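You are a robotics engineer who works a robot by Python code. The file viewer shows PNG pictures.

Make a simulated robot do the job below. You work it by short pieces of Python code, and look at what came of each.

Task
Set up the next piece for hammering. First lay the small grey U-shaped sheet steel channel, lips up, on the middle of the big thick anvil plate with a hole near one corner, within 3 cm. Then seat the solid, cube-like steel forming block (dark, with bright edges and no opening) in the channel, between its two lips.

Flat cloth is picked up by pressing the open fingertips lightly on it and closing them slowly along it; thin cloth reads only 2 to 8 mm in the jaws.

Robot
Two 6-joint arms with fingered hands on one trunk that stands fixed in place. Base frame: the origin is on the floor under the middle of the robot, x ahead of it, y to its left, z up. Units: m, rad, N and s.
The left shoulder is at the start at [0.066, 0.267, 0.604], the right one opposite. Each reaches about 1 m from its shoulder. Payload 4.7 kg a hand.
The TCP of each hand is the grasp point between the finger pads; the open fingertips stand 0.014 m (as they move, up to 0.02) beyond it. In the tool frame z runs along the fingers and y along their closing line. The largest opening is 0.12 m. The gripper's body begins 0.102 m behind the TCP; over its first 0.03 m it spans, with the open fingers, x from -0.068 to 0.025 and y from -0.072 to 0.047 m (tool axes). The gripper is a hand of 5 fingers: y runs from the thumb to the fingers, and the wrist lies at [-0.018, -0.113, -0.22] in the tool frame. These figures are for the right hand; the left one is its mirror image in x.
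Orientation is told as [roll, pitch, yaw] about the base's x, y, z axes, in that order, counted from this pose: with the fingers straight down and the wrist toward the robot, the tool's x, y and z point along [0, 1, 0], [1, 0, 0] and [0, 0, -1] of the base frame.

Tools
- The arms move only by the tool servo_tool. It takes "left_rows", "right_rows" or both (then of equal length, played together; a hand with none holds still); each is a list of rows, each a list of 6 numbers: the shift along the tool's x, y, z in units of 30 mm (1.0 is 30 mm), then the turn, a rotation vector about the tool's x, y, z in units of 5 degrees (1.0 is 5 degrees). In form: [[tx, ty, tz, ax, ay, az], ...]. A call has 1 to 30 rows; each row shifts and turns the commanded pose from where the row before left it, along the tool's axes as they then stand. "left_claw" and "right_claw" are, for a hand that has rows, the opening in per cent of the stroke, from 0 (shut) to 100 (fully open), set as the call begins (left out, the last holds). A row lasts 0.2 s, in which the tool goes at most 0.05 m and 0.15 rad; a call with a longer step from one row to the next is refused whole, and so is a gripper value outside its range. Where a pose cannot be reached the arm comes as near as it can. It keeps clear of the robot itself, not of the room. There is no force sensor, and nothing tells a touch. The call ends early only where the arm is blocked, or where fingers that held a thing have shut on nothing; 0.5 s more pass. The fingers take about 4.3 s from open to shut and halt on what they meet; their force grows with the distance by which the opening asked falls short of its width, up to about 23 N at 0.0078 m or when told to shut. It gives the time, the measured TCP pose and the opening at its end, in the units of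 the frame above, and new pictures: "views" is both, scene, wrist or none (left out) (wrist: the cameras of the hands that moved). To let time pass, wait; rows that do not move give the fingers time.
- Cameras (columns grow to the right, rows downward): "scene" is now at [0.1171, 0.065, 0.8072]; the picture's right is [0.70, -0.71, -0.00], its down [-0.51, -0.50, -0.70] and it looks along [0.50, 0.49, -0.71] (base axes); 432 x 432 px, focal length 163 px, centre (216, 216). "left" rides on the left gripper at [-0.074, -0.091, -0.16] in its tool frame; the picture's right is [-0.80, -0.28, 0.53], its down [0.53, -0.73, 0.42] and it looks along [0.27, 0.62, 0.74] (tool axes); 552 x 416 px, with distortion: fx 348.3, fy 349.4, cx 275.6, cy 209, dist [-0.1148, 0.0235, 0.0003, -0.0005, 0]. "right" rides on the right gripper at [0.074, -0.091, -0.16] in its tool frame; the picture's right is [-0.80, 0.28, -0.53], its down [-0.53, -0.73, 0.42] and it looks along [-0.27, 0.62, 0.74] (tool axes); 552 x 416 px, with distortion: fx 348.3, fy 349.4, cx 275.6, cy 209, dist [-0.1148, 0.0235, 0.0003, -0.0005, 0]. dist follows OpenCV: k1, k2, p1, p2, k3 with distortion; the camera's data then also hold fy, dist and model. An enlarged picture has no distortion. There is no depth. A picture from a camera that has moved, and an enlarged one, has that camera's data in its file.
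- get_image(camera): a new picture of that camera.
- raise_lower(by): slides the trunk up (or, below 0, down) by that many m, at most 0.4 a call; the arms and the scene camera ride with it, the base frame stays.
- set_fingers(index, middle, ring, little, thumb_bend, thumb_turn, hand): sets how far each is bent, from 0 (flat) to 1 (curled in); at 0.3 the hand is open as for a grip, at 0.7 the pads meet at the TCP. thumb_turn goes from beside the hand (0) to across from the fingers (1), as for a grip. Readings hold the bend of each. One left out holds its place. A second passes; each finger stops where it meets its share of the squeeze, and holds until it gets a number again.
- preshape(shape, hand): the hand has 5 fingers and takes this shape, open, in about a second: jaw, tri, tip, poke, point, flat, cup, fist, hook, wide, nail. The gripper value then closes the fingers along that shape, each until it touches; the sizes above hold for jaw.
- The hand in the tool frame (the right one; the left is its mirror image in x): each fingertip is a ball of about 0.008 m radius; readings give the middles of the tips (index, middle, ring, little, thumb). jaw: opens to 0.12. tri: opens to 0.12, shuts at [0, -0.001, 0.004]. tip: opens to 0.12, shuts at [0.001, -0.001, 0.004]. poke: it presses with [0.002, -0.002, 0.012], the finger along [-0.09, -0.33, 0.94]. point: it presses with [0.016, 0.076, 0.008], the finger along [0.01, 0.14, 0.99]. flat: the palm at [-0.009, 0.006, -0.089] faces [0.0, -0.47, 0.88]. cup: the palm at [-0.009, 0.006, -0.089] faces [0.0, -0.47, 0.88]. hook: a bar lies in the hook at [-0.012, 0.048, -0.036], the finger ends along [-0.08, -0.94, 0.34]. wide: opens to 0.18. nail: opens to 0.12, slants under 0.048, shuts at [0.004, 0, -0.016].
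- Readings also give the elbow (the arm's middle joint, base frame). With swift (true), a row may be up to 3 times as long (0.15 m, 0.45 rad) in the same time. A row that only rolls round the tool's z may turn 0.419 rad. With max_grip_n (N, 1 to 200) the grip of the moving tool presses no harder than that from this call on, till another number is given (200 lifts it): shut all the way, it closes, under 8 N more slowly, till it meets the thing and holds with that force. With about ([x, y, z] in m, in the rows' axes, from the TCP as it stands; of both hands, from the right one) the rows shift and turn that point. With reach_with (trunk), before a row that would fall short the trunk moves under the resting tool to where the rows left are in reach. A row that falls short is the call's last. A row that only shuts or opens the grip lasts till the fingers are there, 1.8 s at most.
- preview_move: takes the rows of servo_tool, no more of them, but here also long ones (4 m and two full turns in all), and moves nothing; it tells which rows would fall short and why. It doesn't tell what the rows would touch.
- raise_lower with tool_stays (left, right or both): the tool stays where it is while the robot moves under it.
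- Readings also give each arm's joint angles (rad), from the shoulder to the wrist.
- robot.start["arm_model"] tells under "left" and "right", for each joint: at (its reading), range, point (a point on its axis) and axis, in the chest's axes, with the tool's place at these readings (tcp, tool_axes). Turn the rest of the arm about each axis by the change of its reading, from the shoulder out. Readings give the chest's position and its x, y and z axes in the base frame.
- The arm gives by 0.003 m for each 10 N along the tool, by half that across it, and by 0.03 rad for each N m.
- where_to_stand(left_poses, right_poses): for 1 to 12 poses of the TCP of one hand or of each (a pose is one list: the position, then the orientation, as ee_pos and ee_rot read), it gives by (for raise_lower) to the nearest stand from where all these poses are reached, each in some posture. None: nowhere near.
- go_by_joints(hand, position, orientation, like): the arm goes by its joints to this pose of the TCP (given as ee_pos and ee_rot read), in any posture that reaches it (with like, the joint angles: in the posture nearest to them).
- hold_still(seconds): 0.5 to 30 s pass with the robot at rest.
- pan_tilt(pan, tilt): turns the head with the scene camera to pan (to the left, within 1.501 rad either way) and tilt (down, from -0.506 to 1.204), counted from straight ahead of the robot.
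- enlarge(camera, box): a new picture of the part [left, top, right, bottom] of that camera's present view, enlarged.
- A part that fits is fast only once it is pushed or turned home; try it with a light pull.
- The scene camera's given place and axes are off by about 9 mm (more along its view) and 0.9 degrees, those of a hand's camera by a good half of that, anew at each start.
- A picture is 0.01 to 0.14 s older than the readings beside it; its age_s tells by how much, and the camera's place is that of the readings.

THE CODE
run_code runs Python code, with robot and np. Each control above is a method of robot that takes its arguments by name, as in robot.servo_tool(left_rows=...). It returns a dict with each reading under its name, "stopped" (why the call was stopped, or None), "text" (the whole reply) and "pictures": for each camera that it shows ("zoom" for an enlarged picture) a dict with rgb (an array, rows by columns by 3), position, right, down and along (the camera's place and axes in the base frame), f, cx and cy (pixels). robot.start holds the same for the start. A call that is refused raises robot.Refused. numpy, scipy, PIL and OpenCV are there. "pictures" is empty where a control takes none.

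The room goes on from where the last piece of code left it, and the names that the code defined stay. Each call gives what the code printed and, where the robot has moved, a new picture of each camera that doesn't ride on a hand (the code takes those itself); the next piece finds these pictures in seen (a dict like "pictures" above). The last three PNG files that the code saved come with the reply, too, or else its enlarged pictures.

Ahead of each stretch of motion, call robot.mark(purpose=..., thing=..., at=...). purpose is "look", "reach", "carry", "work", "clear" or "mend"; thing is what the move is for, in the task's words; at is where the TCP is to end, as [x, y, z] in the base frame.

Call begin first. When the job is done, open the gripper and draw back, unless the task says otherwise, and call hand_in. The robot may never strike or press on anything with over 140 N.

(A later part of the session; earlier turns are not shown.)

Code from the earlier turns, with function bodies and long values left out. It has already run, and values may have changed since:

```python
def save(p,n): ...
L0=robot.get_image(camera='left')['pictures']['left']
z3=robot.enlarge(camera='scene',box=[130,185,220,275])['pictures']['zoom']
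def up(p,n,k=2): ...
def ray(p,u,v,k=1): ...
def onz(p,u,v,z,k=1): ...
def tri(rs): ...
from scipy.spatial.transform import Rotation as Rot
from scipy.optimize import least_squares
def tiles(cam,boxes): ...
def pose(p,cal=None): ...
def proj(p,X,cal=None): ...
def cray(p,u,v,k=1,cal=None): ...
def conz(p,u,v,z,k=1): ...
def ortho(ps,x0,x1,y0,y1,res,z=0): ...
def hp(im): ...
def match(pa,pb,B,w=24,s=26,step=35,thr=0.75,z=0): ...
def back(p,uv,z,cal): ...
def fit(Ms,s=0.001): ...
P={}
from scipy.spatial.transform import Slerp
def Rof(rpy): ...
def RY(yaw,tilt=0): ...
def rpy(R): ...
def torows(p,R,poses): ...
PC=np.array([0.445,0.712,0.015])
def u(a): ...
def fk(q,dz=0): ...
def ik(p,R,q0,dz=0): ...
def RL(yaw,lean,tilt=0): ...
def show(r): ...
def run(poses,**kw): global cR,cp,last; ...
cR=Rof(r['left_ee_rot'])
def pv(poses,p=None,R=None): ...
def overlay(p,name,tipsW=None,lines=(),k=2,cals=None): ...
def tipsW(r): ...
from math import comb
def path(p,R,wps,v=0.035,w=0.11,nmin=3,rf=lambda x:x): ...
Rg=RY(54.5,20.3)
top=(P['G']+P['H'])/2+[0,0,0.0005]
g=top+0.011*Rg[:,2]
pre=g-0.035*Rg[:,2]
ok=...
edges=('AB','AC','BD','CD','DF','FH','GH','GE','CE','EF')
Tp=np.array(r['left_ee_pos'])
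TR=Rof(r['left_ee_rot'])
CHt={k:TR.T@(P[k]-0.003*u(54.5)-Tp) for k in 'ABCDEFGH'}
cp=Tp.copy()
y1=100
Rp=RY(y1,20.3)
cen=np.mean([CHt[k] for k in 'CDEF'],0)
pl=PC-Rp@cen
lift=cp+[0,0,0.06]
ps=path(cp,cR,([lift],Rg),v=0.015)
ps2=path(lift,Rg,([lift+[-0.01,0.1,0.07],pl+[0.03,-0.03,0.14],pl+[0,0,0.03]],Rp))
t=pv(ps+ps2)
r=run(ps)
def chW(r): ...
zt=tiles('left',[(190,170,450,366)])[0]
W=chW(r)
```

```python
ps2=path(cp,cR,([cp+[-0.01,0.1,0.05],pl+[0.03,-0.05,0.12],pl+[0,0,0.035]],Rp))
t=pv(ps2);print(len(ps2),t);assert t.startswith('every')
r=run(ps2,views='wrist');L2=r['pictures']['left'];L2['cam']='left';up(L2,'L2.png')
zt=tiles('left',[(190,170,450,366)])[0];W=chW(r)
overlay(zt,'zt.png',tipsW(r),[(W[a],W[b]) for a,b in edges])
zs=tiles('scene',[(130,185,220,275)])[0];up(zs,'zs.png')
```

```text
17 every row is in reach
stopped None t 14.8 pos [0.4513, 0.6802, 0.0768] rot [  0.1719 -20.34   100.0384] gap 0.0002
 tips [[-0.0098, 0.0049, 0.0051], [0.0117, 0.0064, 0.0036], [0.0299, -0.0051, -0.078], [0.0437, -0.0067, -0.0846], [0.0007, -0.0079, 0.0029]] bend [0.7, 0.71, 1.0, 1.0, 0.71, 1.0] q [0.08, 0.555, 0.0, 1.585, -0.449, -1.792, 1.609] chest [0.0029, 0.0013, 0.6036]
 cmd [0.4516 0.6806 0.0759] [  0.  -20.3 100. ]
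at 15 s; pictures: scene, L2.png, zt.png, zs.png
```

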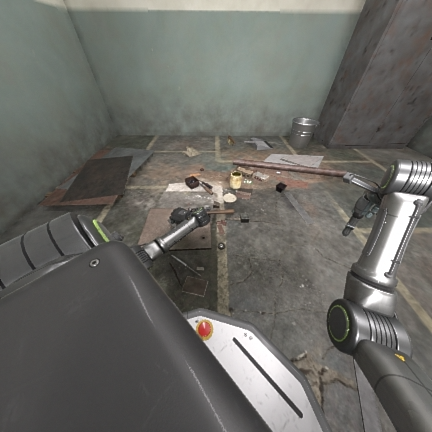

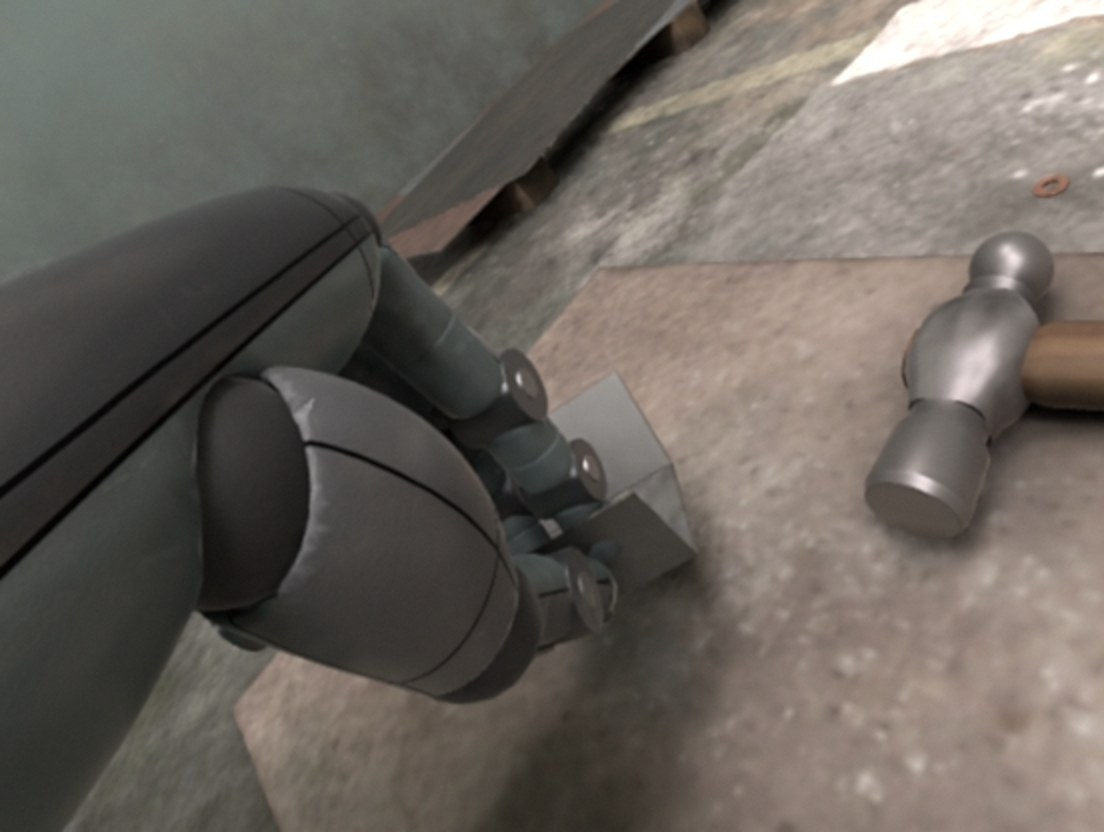

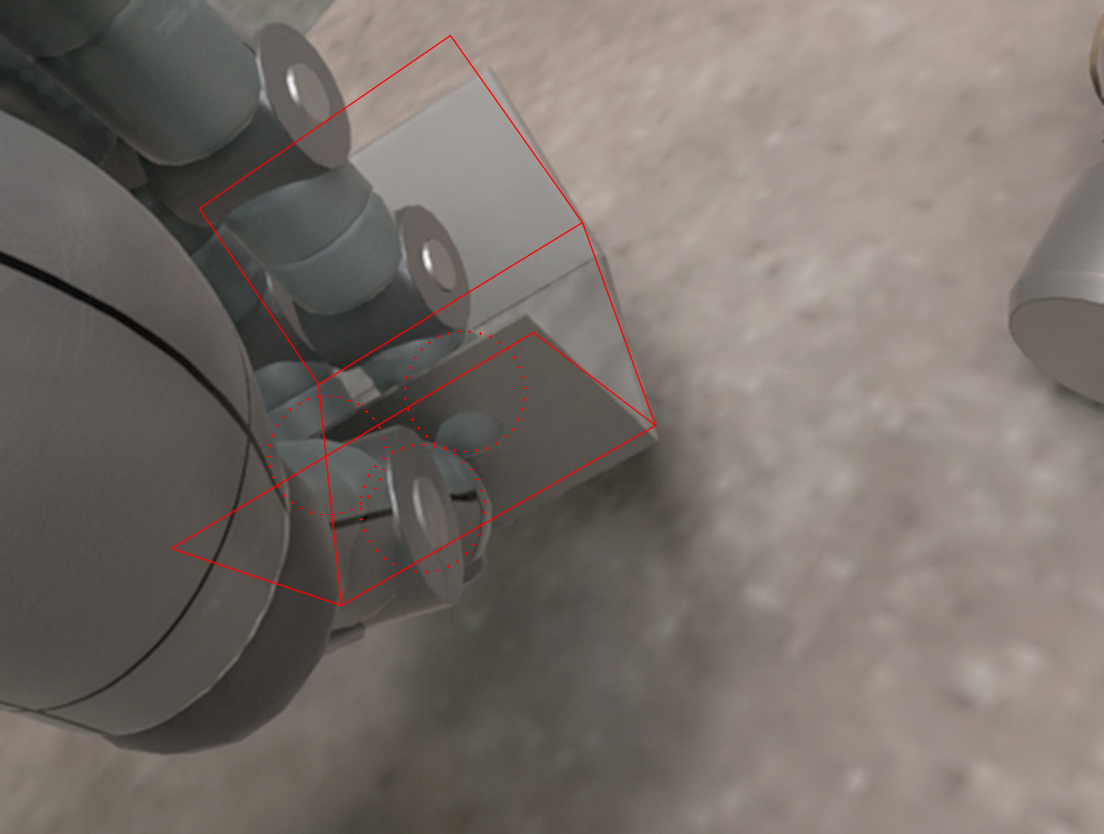

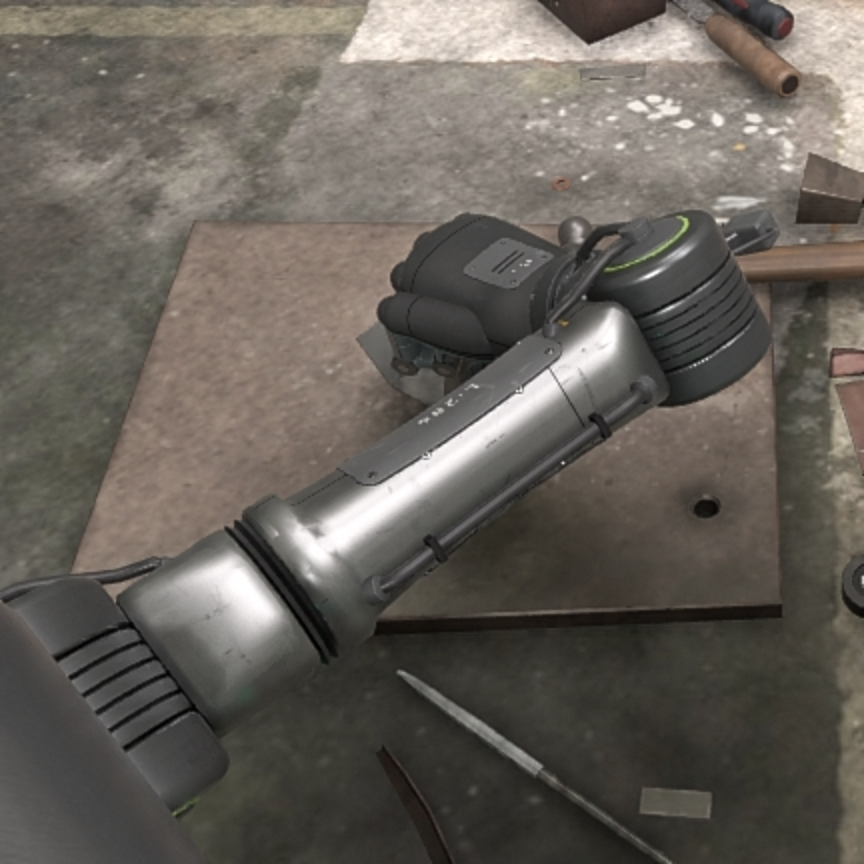

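```python
print(tri([cray(L2,599,267,2),cray(z3,194,223,2)]),tri([cray(L2,233,710,2),cray(z3,50,634,2)]))
print('corner',tri([cray(z3,781,603,2),cray(L0,452,297)]),'hole',tri([cray(z3,705,506,2),cray(L0,379,319)]))
for z in (0.013,0.015,0.017):
    c=[conz(z3,*q,z,2) for q in [(194,223),(768,228),(781,603),(50,634)]];print(z,c,np.mean(c,0))
print(conz(z3,781,616,0,2),conz(z3,55,647,0,2))
print('hammer face',tri([cray(L2,914,510,2),cray(z3,577,330,2)]))
obs={'A':(487,68),'C':(601,255),'E':(659,438),'G':(526,315)}
Tp=np.array(r['left_ee_pos']);TR=Rof(r['left_ee_rot'])
def f(x):
    return np.r_[np.concatenate([(proj(zt,Tp+TR@(Rot.from_rotvec(x[3:]).as_matrix()@CHt[k]+x[:3]))*2+.5-v)/3 for k,v in obs.items()]),x[:3]/0.002,x[3:]/[0.2,0.04,0.04]]
s=least_squares(f,np.zeros(6));print(s.x[:3],np.degrees(s.x[3:]),s.fun)
for k in 'CDEF':print(k,Tp+TR@(Rot.from_rotvec(s.x[3:]).as_matrix()@CHt[k]+s.x[:3]))
```

```text
(array([0.4164, 0.9929, 0.0155]), [np.float64(0.0006955482780442223), np.float64(0.0006955482780442026)]) (array([0.1779, 0.7356, 0.0158]), [np.float64(0.0004976950624066139), np.float64(0.0004976950624065189)])
corner (array([0.4862, 0.454 , 0.014 ]), [np.float64(0.00021152502747484792), np.float64(0.00021152502747470928)]) hole (array([0.5007, 0.5348, 0.0187]), [np.float64(0.0001862327639517184), np.float64(0.0001862327639516909)])
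0.013 [array([0.4167, 0.9949, 0.013 ]), array([0.7076, 0.6923, 0.013 ]), array([0.4864, 0.4545, 0.013 ]), array([0.1782, 0.7386, 0.013 ])] [0.4472 0.7201 0.013 ]
0.015 [array([0.416 , 0.9925, 0.015 ]), array([0.7061, 0.6907, 0.015 ]), array([0.4855, 0.4535, 0.015 ]), array([0.178 , 0.7369, 0.015 ])] [0.4464 0.7184 0.015 ]
0.017 [array([0.4153, 0.9902, 0.017 ]), array([0.7046, 0.6891, 0.017 ]), array([0.4846, 0.4525, 0.017 ]), array([0.1779, 0.7352, 0.017 ])] [0.4456 0.7168 0.017 ]
[0.486  0.4544 0.    ] [0.1769 0.7394 0.    ]
hammer face (array([0.5327, 0.6929, 0.0325]), [np.float64(0.0018533891381402063), np.float64(0.0018533891381402102)])
[0.0002 0.0021 0.0006] [7.1943 0.8911 1.0278] [-1.3153 -0.5361  1.4174  0.3886 -0.3913  0.513   0.2878 -0.2394  0.0833
  1.0468  0.3047  0.6278  0.3888  0.4484]
C [0.468  0.7385 0.043 ]
D [0.4129 0.7296 0.044 ]
E [0.4755 0.6907 0.0487]
F [0.4213 0.6814 0.0496]
at 15 s; pictures: none, as the robot has not moved
```

```python
PC=np.array([0.4464,0.7184,0.015])
CHt={k:Rot.from_rotvec(s.x[3:]).as_matrix()@v+s.x[:3] for k,v in CHt.items()}
Rp=RY(y1,25)
cen=np.mean([CHt[k] for k in 'CDEF'],0)
pl=PC-Rp@cen;pl[2]=0.0147-(Rp@(CHt['E']+CHt['F'])/2)[2];print(pl,[pl+Rp@CHt[k] for k in 'CDEF'])
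ps=path(cp,cR,([pl+[0,0,0.02],pl],Rp),v=0.008);t=pv(ps);print(len(ps),t);assert t.startswith('every')
robot.mark(purpose='carry',thing='U-shaped sheet steel channel',at=[float(x) for x in pl])
r=run(ps)
zt=tiles('left',[(190,170,450,366)])[0];W=chW(r)
overlay(zt,'zt.png',tipsW(r),[(W[a],W[b]) for a,b in edges]);print(W)
```

```text
[0.4536 0.6862 0.0417] [array([0.47  , 0.747 , 0.0126]), array([0.4149, 0.7381, 0.0135]), array([0.4775, 0.6989, 0.0143]), array([0.4232, 0.6896, 0.0151])]
6 every row is in reach
stopped None t 16.6 pos [0.4546, 0.6857, 0.0427] rot [  0.0573 -25.1528 100.0957] gap 0.0002
 tips [[-0.0098, 0.0049, 0.0051], [0.0117, 0.0064, 0.0036], [0.0299, -0.0051, -0.078], [0.0437, -0.0067, -0.0846], [0.0007, -0.0079, 0.0029]] bend [0.7, 0.71, 1.0, 1.0, 0.71, 1.0] q [0.098, 0.485, 0.0, 1.447, -0.593, -1.691, 1.658] chest [0.0029, 0.0013, 0.6036]
 cmd [0.4536 0.6862 0.0417] [  0. -25. 100.]
{'A': array([0.4671, 0.7661, 0.0468]), 'B': array([0.4126, 0.7578, 0.0468]), 'C': array([0.4708, 0.7466, 0.0136]), 'D': array([0.4158, 0.7377, 0.0146]), 'E': array([0.4784, 0.6985, 0.0153]), 'F': array([0.4242, 0.6892, 0.0161]), 'G': array([0.4809, 0.6864, 0.0525]), 'H': array([0.4258, 0.6771, 0.0536])}
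at 17 s; pictures: scene, zt.png
```

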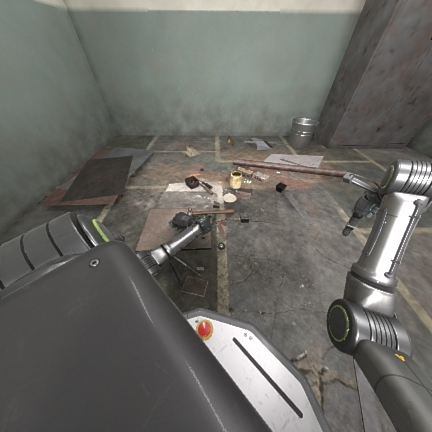

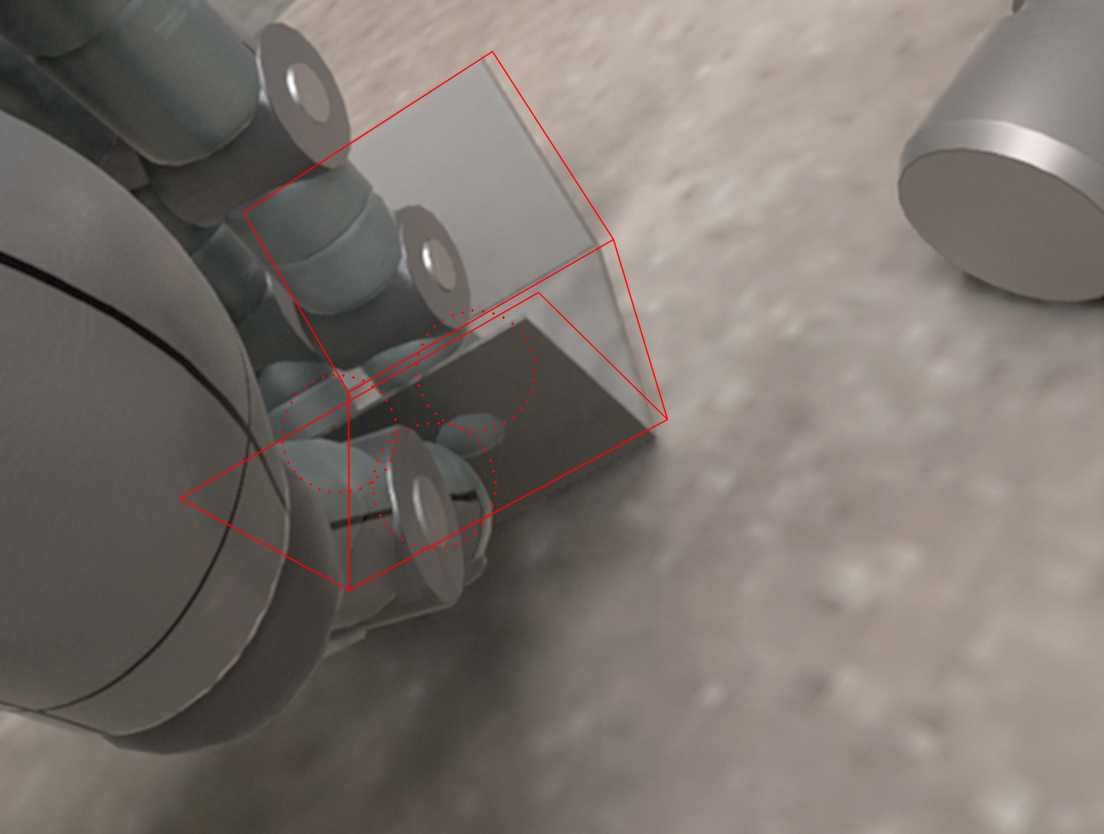

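```python
out=cp-0.055*RY(y1,18)[:,2]
robot.mark(purpose='clear',thing='U-shaped sheet steel channel',at=[float(x) for x in out])
ps=path(cp,cR,([out],RY(y1-2,20)),v=0.018);t=pv(ps);print(len(ps),t);assert t.startswith('every')
r=run([(cp,cR)],left_claw=22)
assert r['left_finger_gap']>0.018
r=run(ps)
zc1=tiles('left',[(240,200,480,380)])[0]
overlay(zc1,'zt.png',None,[(W[a],W[b]) for a,b in edges]);up(zc1,'zc1.png')
zs1=tiles('scene',[(160,208,196,244)])[0];up(zs1,'zs.png')
```

```text
4 every row is in reach
stopped None t 18.3 pos [0.4544, 0.6857, 0.0426] rot [  0.0573 -25.1528 100.0957] gap 0.0257
 tips [[-0.0104, 0.0219, 0.0044], [0.0102, 0.0213, 0.0057], [0.0306, -0.0087, -0.0668], [0.0442, -0.0099, -0.0734], [-0.0001, -0.0225, 0.0039]] bend [0.61, 0.61, 0.96, 0.96, 0.62, 1.0] q [0.096, 0.485, 0.0, 1.447, -0.593, -1.691, 1.658] chest [0.0029, 0.0013, 0.6036]
 cmd [0.4536 0.6862 0.0417] [  0. -25. 100.]
stopped None t 19.7 pos [0.4574, 0.668, 0.0941] rot [  0.0573 -19.9962  98.1477] gap 0.0257
 tips [[-0.0104, 0.0219, 0.0044], [0.0102, 0.0213, 0.0057], [0.0299, -0.0078, -0.0662], [0.0442, -0.0099, -0.0734], [-0.0001, -0.0225, 0.0039]] bend [0.61, 0.61, 0.95, 0.96, 0.62, 1.0] q [0.079, 0.555, 0.0, 1.656, -0.452, -1.827, 1.562] chest [0.0028, 0.0013, 0.6036]
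 cmd [0.4565 0.6694 0.0941] [  0. -20.  98.]
at 20 s; pictures: scene, zt.png, zc1.png, zs.png
```

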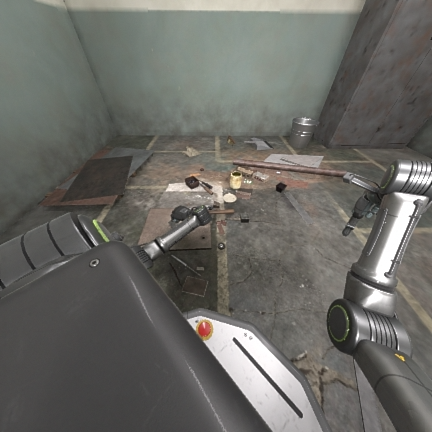

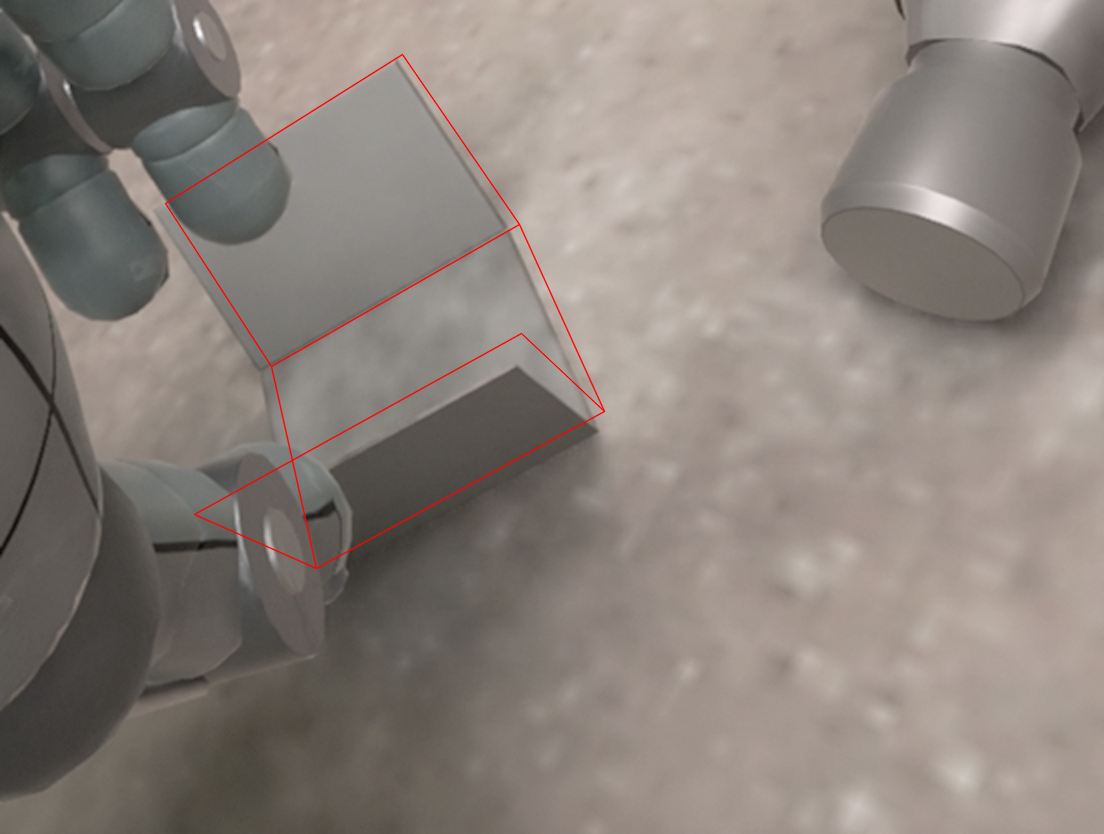

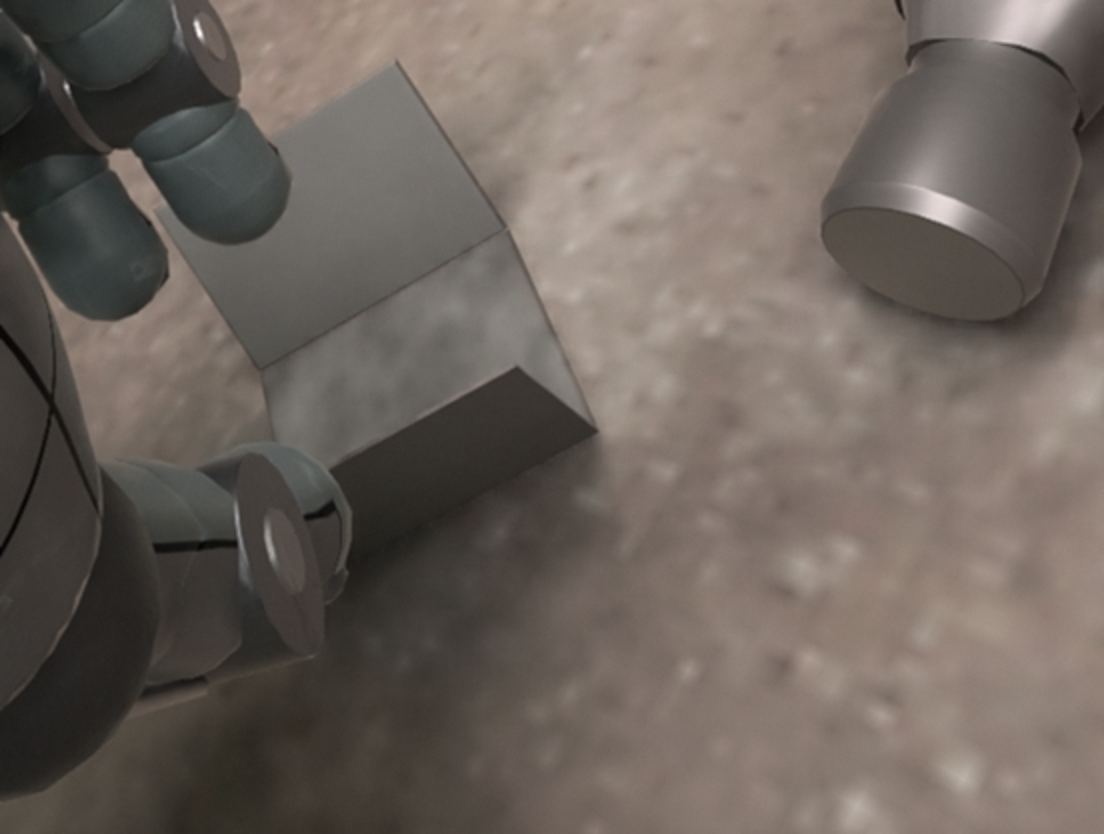

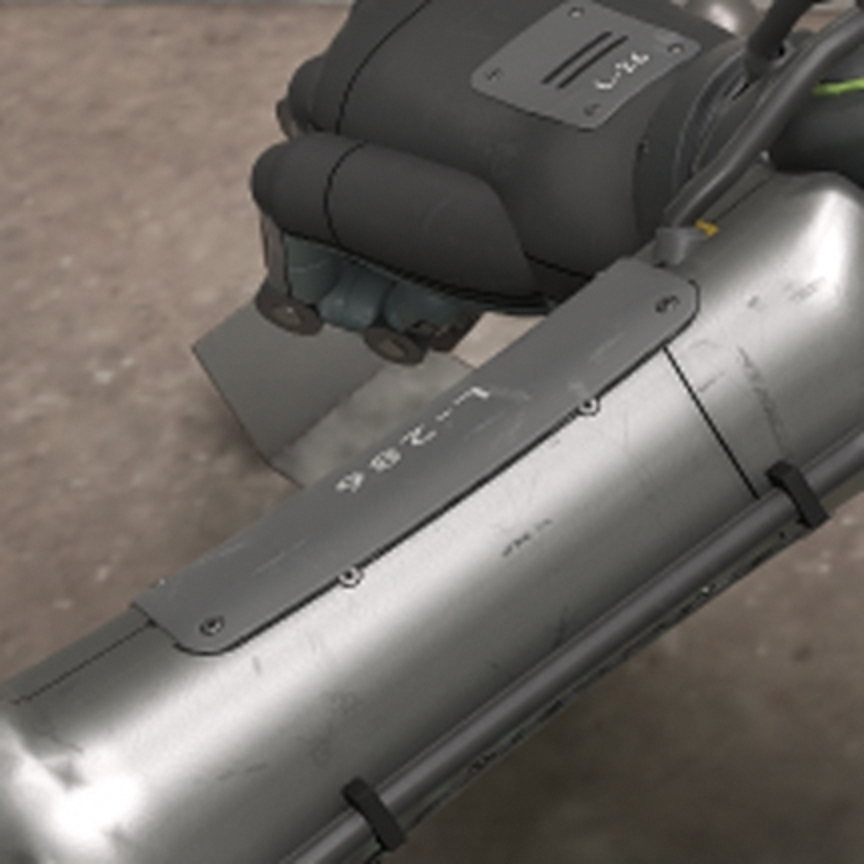

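```python
for k,v in {'C':(510,229),'D':(260,370),'E':(599,431)}.items():print(k,conz(zc1,*v,0.015,2))
bc=np.mean([P[k] for k in('b1','b2','b3','b4')],0)
ax=(P['b2']-P['b1']+P['b3']-P['b4'])/2;yb=np.degrees(np.arctan2(ax[1],ax[0]));ac=(P['b1']-P['b4']+P['b2']-P['b3'])/2
print(bc,yb,np.linalg.norm(ax),np.linalg.norm(ac),np.degrees(np.arctan2(ac[1],ac[0])))
Rb=RL(yb-1,20)
gb=np.array([bc[0],bc[1],0.024])-0.004*Rb[:,2];preb=gb+[0,0,0.05]-0.008*u(46)
ps=path(cp,cR,([cp+[0.04,0,0.08],preb+[-0.05,0.02,0.12],preb],Rb),w=0.125)
t=pv(ps+[(gb,Rb)]) if len(ps)<30 else pv(ps);print(len(ps),t)
q=r['left_joint angles']
for p_,R_ in ps+[(gb,Rb)]: q=ik(p_,R_,q)[0];print(p_,q,fk(q)[2][3])
assert t.startswith('every')
robot.mark(purpose='reach',thing='steel forming block',at=[float(x) for x in gb])
r=run(ps,left_claw=68,max_grip_n=200)
bed=[('b1','b2'),('b2','b3'),('b3','b4'),('b4','b1'),('b4','b4b'),('b1','b1b'),('b1b','b4b')]
zb1=tiles('left',[(200,170,480,380)])[0]
overlay(zb1,'zt.png',tipsW(r),[(P[a],P[b]) for a,b in bed])
zs2=tiles('scene',[(160,208,196,244)])[0];up(zs2,'zs.png')
```

```text
C [0.4694 0.7449 0.015 ]
D [0.4134 0.7375 0.015 ]
E [0.4767 0.6956 0.015 ]
[0.7985 0.4584 0.0416] -43.48079714376515 0.0528453373975727 0.04472751366986419 43.572306114292836
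25 every row is in reach
[0.4576 0.6694 0.096 ] [ 0.0764  0.5586  0.      1.6506 -0.4476 -1.8105  1.5538] [0.1365 0.4907 0.2455]
[0.4611 0.6688 0.1017] [ 0.0738  0.5632  0.      1.6688 -0.4479 -1.7998  1.5206] [0.1353 0.4924 0.2464]
[0.468  0.6666 0.1102] [ 0.0721  0.5676  0.      1.6953 -0.4496 -1.7802  1.4656] [0.1345 0.494  0.2473]
[0.479  0.6616 0.1202] [ 0.0729  0.5689  0.      1.7259 -0.4523 -1.749   1.3897] [0.1349 0.4944 0.2476]
[0.4942 0.6533 0.1304] [ 0.0769  0.5658  0.      1.7569 -0.4528 -1.7035  1.2943] [0.1367 0.4932 0.2472]
[0.5118 0.6426 0.1392] [ 0.0836  0.5599  0.      1.7828 -0.4461 -1.6477  1.1909] [0.1396 0.491  0.2463]
[0.5297 0.6311 0.1461] [ 0.0921  0.5536  0.      1.8013 -0.4301 -1.5884  1.0893] [0.1433 0.4885 0.2454]
[0.5477 0.619  0.1514] [ 0.1023  0.5482  0.      1.8129 -0.4041 -1.5273  0.9887] [0.1477 0.4863 0.2449]
[0.5659 0.6066 0.1555] [ 0.1143  0.5442  0.      1.8177 -0.3682 -1.4654  0.8879] [0.153  0.4846 0.245 ]
[0.5841 0.5939 0.1584] [ 0.1286  0.5417  0.      1.8158 -0.3225 -1.4037  0.7858] [0.1591 0.4833 0.2456]
[0.6023 0.581  0.1602] [ 0.1453  0.5406  0.      1.8067 -0.2675 -1.343   0.6809] [0.1663 0.4824 0.2468]
[0.6205 0.568  0.1609] [ 0.1648  0.5404  0.      1.7902 -0.2035 -1.2839  0.5719] [0.1746 0.4818 0.2486]
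[0.6387 0.555  0.1606] [ 0.1875  0.5407  0.      1.7657 -0.1311 -1.2272  0.4572] [0.1842 0.4812 0.251 ]
[0.6568 0.542  0.1592] [ 0.2134  0.5408  0.      1.7327 -0.0507 -1.1737  0.3355] [0.1952 0.4803 0.254 ]
[0.6749 0.529  0.1567] [ 0.2429  0.5402  0.      1.6904  0.0372 -1.1242  0.2051] [0.2076 0.4789 0.2575]
[0.6928 0.5162 0.1528] [ 0.2762  0.5382  0.      1.6381  0.1318 -1.0799  0.065 ] [0.2214 0.4768 0.2617]
[0.7106 0.5036 0.1475] [ 0.3135  0.5345  0.      1.5746  0.2322 -1.0416 -0.0857] [0.2367 0.4737 0.2665]
[0.728  0.4914 0.1404] [ 0.3548  0.5289  0.      1.4986  0.3371 -1.01   -0.2475] [0.2536 0.4695 0.2722]
[0.7448 0.4799 0.1314] [ 0.4004  0.5213  0.      1.4083  0.4449 -0.9854 -0.4207] [0.2719 0.4641 0.279 ]
[0.7608 0.4693 0.1198] [ 0.4505  0.5122  0.      1.301   0.554  -0.9672 -0.6056] [0.2916 0.4576 0.2872]
[0.7739 0.4612 0.1069] [ 0.4999  0.5032  0.      1.187   0.6526 -0.9557 -0.7832] [0.3106 0.4508 0.2963]
[0.7828 0.4561 0.0951] [ 0.5417  0.4964  0.      1.0846  0.7296 -0.9492 -0.93  ] [0.3261 0.4452 0.3048]
[0.7883 0.4533 0.0857] [ 0.5738  0.4919  0.      1.0026  0.7848 -0.9457 -1.0403] [0.3378 0.441  0.312 ]
[0.7911 0.452  0.0798] [ 0.5944  0.4894  0.      0.9491  0.818  -0.9439 -1.1091] [0.3451 0.4384 0.3168]
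[0.792  0.4516 0.0778] [ 0.6014  0.4886  0.      0.9306  0.8292 -0.9434 -1.1325] [0.3476 0.4375 0.3185]
[0.7976 0.4574 0.0278] [ 0.6603  0.4603  0.      0.6696  0.9262 -0.8037 -1.3258] [0.3688 0.4217 0.3295]
stopped None t 25.2 pos [0.7926, 0.4516, 0.0781] rot [ 19.9389  -0.1146 -44.5188] gap 0.0817
 tips [[-0.0096, 0.0487, 0.0053], [0.0101, 0.0494, 0.0047], [0.0299, -0.0078, -0.0662], [0.0442, -0.0099, -0.0734], [0.0002, -0.0504, 0.0044]] bend [0.43, 0.43, 0.95, 0.96, 0.43, 0.99] q [0.597, 0.49, 0.0, 0.953, 0.826, -0.951, -1.119] chest [0.0026, -0.0003, 0.6043]
 cmd [0.792  0.4516 0.0778] [ 20.      -0.     -44.4808]
at 25 s; pictures: scene, zt.png, zs.png
```

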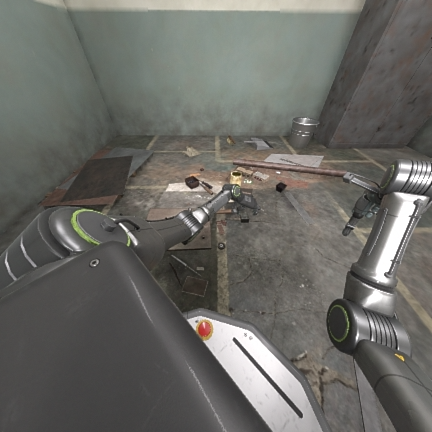

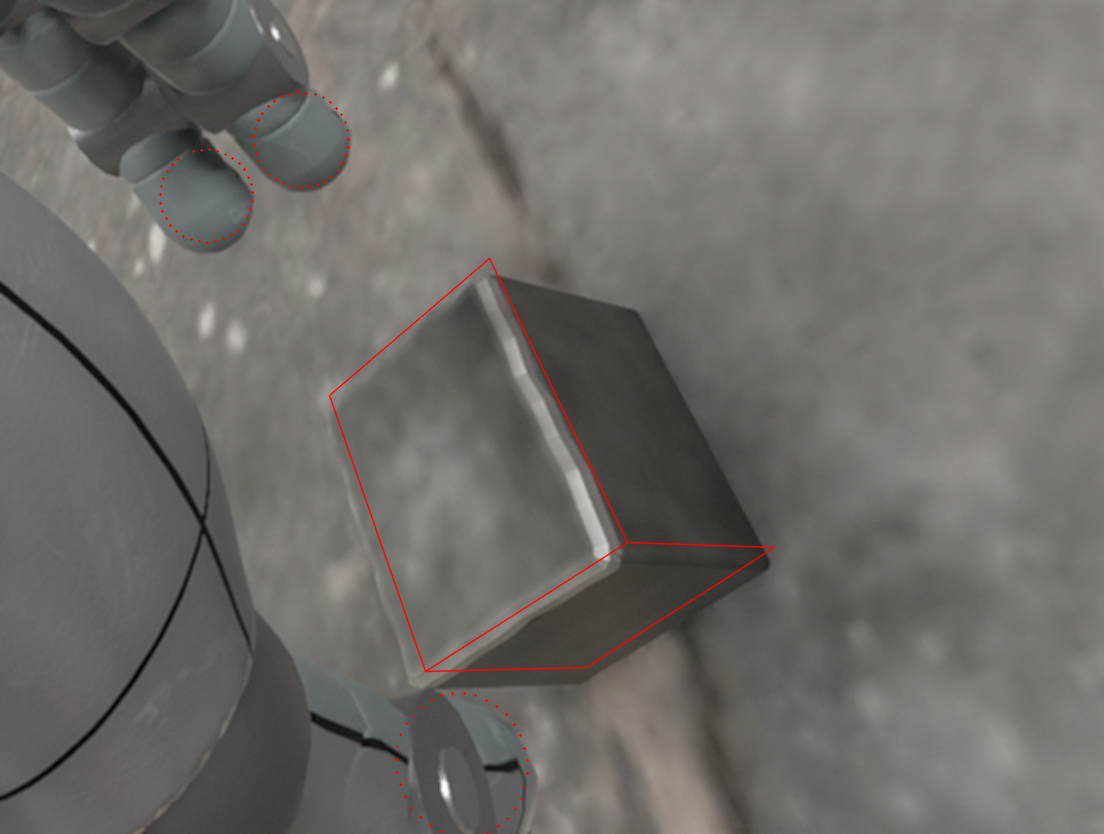

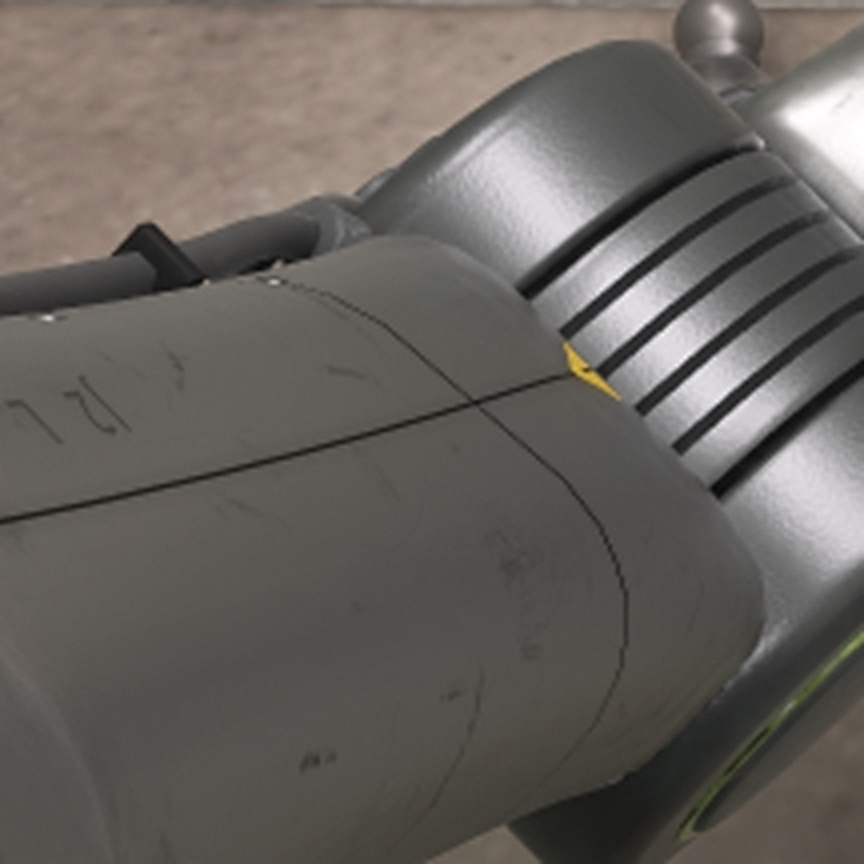

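```python
SG={'b1':(-1,1,1),'b2':(1,1,1),'b3':(1,-1,1),'b4':(-1,-1,1),'b1b':(-1,1,0),'b2b':(1,1,0),'b3b':(1,-1,0),'b4b':(-1,-1,0)}
def box(x): return {k:np.array([x[0],x[1],0])+a*x[3]/2*u(x[2])+b*x[4]/2*u(x[2]+90)+[0,0,c*x[5]] for k,(a,b,c) in SG.items()}
obs={'b2':(321,395),'b3':(492,273),'b4':(618,563),'b1':(415,688),'b3b':(637,309),'b4b':(772,567),'b1b':(582,683)}
s=least_squares(lambda x:np.concatenate([proj(zb1,box(x)[k])*2+.5-v for k,v in obs.items()]),[.7985,.458,-44,.053,.045,.042]);print(s.x,s.fun);bx=s.x
Rb=RL(bx[2],20);gb=np.array([bx[0],bx[1],0.024])-0.0045*Rb[:,2]
ps=path(cp,cR,([gb+[0,0,0.02],gb],Rb),v=0.015);t=pv(ps);print(len(ps),t);assert t.startswith('every')
robot.mark(purpose='reach',thing='steel forming block',at=[float(x) for x in gb])
r=run(ps)
r=run([(cp,cR)],left_claw=0)
BW=box(bx);bed=[('b1','b2'),('b2','b3'),('b3','b4'),('b4','b1'),('b4','b4b'),('b1','b1b'),('b1b','b4b'),('b3','b3b'),('b3b','b4b')]
zb2=tiles('left',[(170,160,450,370)])[0]
overlay(zb2,'zt.png',tipsW(r),[(BW[a],BW[b]) for a,b in bed])
```

```text
[  0.7987   0.4607 -46.7295   0.0525   0.0445   0.0421] [ 6.4818  8.1993 -3.7615 -5.8621 -3.1052  0.2387  0.7498 -1.0982  2.0284
 -3.7292  1.0061  4.4624 -2.2562 -2.088 ]
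5 every row is in reach
stopped None t 27.2 pos [0.7981, 0.4596, 0.0278] rot [ 19.8816   0.0573 -46.5242] gap 0.0817
 tips [[-0.0096, 0.0487, 0.0053], [0.0101, 0.0494, 0.0047], [0.0299, -0.0078, -0.0662], [0.0442, -0.0099, -0.0734], [0.0002, -0.0504, 0.0044]] bend [0.43, 0.43, 0.95, 0.96, 0.43, 0.99] q [0.665, 0.469, 0.0, 0.67, 0.955, -0.827, -1.37] chest [0.0026, -0.0003, 0.6043]
 cmd [0.7975 0.4597 0.0282] [ 20.       0.     -46.7295]
stopped None t 29.6 pos [0.7979, 0.458, 0.0292] rot [ 19.8816   0.     -46.5242] gap 0.044
 tips [[-0.0103, 0.0316, 0.0049], [0.0102, 0.0305, 0.005], [0.0286, -0.0078, -0.0737], [0.0429, -0.0088, -0.0805], [-0.0004, -0.0322, 0.0041]] bend [0.54, 0.55, 0.99, 1.0, 0.55, 1.0] q [0.665, 0.468, 0.0, 0.672, 0.953, -0.826, -1.368] chest [0.0027, -0.0002, 0.6043]
 cmd [0.7975 0.4597 0.0282] [ 20.       0.     -46.7295]
at 30 s; pictures: scene, zt.png
```

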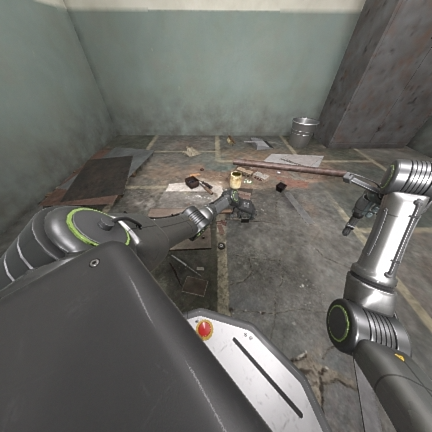

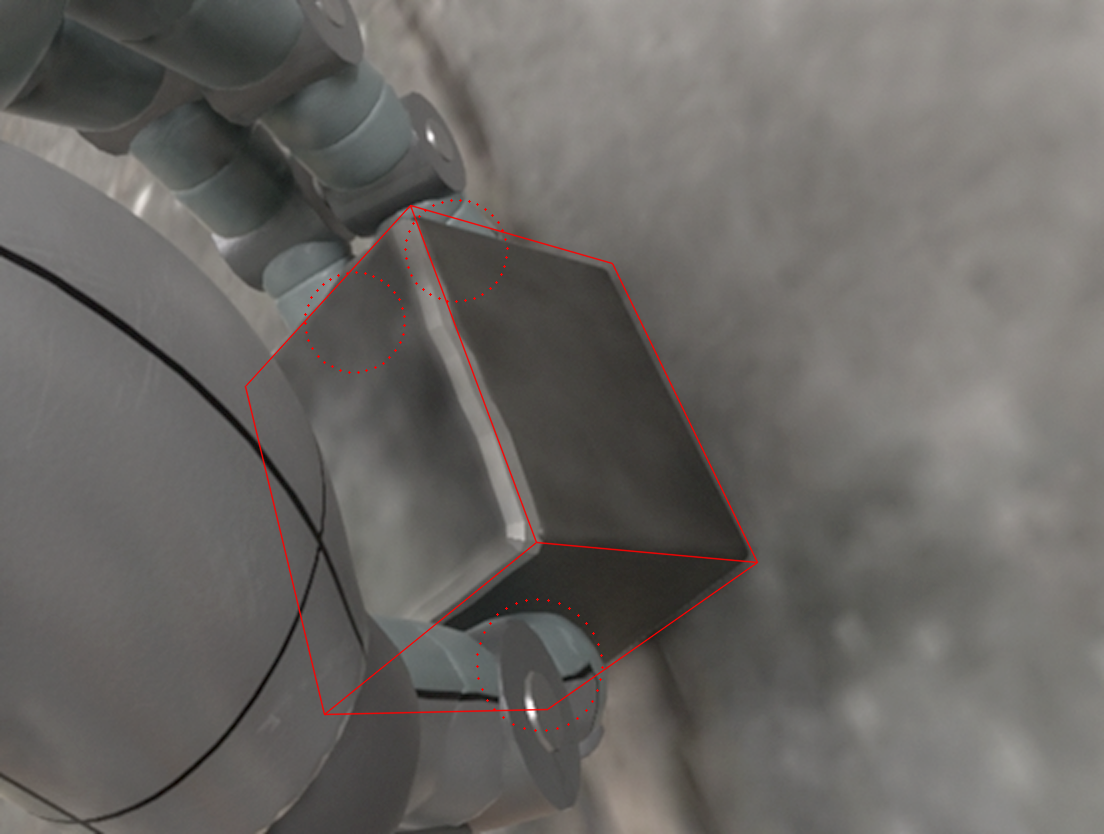

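```python
Tp=np.array(r['left_ee_pos']);TR=Rof(r['left_ee_rot']);rb=r
o_,R_=pose(zb2);BC={k:R_.T@(v-o_) for k,v in BW.items()}   # block in the hand camera's frame
BT={k:TR.T@(v-Tp) for k,v in BW.items()}
CC=np.array([0.4450,0.7166,0.016]);y2=8.0
Rq=RL(y2,20);bcen=np.mean([BT[k] for k in('b1b','b2b','b3b','b4b')],0)
plb=CC-Rq@bcen;print(plb)
lift=cp+[-0.006,0,0.05]
ps=path(cp,cR,([cp+[0,0,0.03],lift],Rb),v=0.012);t=pv(ps);print(len(ps),t);assert t.startswith('every')
robot.mark(purpose='carry',thing='steel forming block',at=[float(x) for x in plb])
r=run(ps)
def bW(p):
    o,R=pose(p);return {k:o+R@v for k,v in BC.items()}
zb3=tiles('left',[(170,160,450,370)])[0];W=bW(zb3)
overlay(zb3,'zt.png',tipsW(r),[(W[a],W[b]) for a,b in bed])
```

```text
[0.4468 0.7143 0.0452]
6 every row is in reach
stopped None t 31.3 pos [0.79, 0.4597, 0.0779] rot [ 19.8816   0.0573 -46.5242] gap 0.0427
 tips [[-0.0103, 0.0316, 0.0049], [0.0102, 0.0305, 0.005], [0.0298, -0.0052, -0.0773], [0.044, -0.0073, -0.0835], [-0.0019, -0.0327, 0.0038]] bend [0.54, 0.55, 1.0, 1.0, 0.55, 1.0] q [0.604, 0.506, 0.0, 0.929, 0.873, -0.962, -1.185] chest [0.0031, -0.0, 0.6043]
 cmd [0.7915 0.4597 0.0782] [ 20.       0.     -46.7295]
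at 31 s; pictures: scene, zt.png
```

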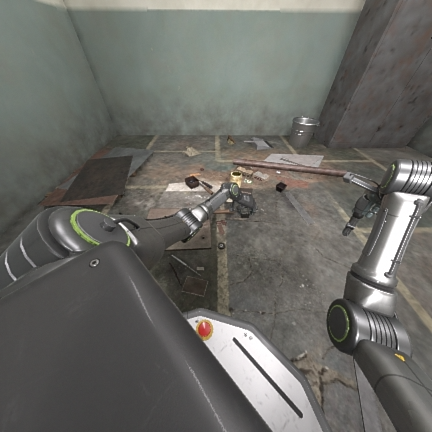

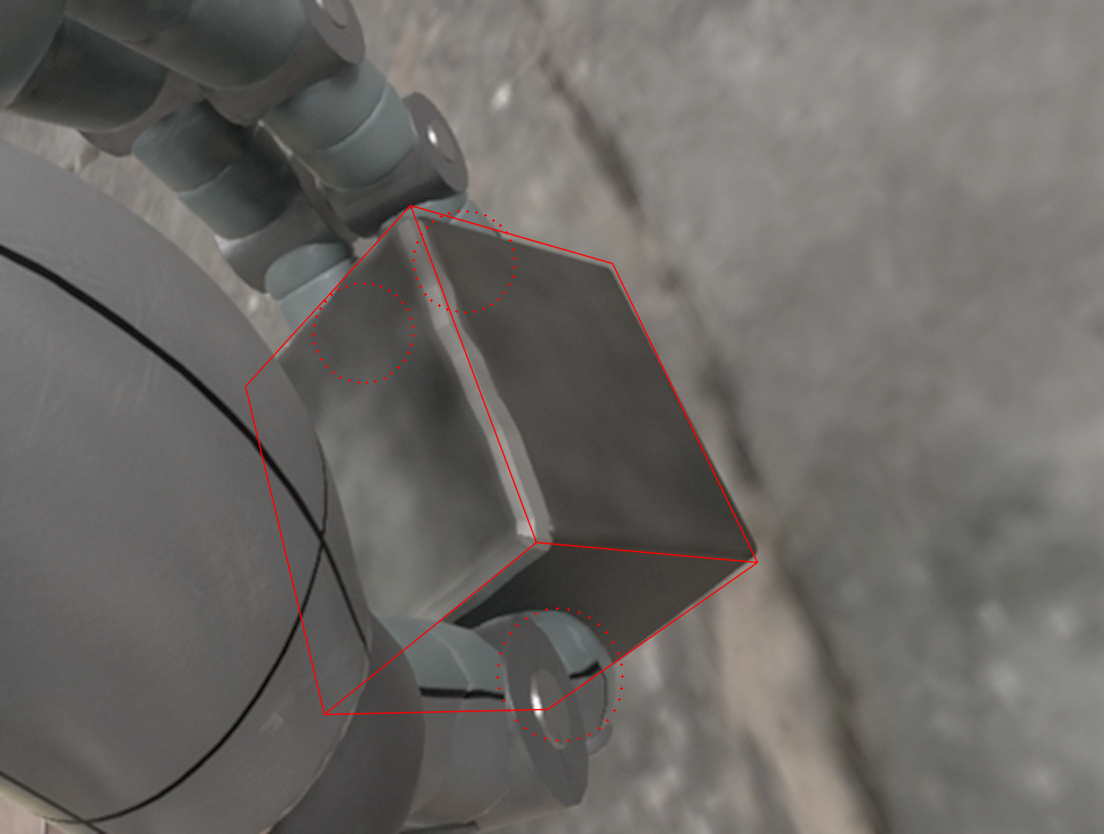

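```python
ab=plb+[0,0,0.05]
ps=path(cp,cR,([cp+[-0.05,0.01,0.07],ab+[0.02,-0.03,0.09],ab],Rq),v=0.03);t=pv(ps+[(plb,Rq)]);print(len(ps),t,[np.round(p[0],3) for p in ps[::2]]);assert t.startswith('every')
r=run(ps)
zb4=tiles('left',[(170,160,490,400)])[0];W=bW(zb4)
# channel model placed on the plate
c0=np.mean([P[k] for k in 'CDEF'],0);Rr=Rot.from_euler('z',y2+35.5,degrees=True).as_matrix()
CW={k:Rr@(P[k]-c0)+[CC[0],CC[1],0.0145] for k in 'ABCDEFGH'}
overlay(zb4,'zt.png',None,[(W[a],W[b]) for a,b in bed]+[(CW[a],CW[b]) for a,b in edges]);overlay(zb4,'zb4.png')
zs3=tiles('scene',[(160,204,196,240)])[0];overlay(zs3,'zs.png')
```

```text
20 every row is in reach [array([0.789, 0.46 , 0.081]), array([0.769, 0.469, 0.099]), array([0.726, 0.495, 0.12 ]), array([0.68 , 0.526, 0.135]), array([0.634, 0.56 , 0.144]), array([0.588, 0.595, 0.148]), array([0.543, 0.63 , 0.147]), array([0.499, 0.666, 0.139]), array([0.461, 0.699, 0.119]), array([0.448, 0.713, 0.098])]
stopped None t 35.7 pos [0.4442, 0.7115, 0.0964] rot [19.8243  0.1719  7.9641] gap 0.0418
 tips [[-0.0109, 0.0306, 0.0049], [0.0102, 0.0305, 0.005], [0.0298, -0.0052, -0.0773], [0.044, -0.0073, -0.0835], [0.0004, -0.0329, 0.0044]] bend [0.54, 0.55, 1.0, 1.0, 0.55, 1.0] q [-0.241, 1.012, 0.0, 1.717, 0.471, -0.867, 0.305] chest [0.0027, 0.002, 0.6036]
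 cmd [0.4468 0.7143 0.0952] [20.  0.  8.]
at 36 s; pictures: scene, zt.png, zb4.png, zs.png
```

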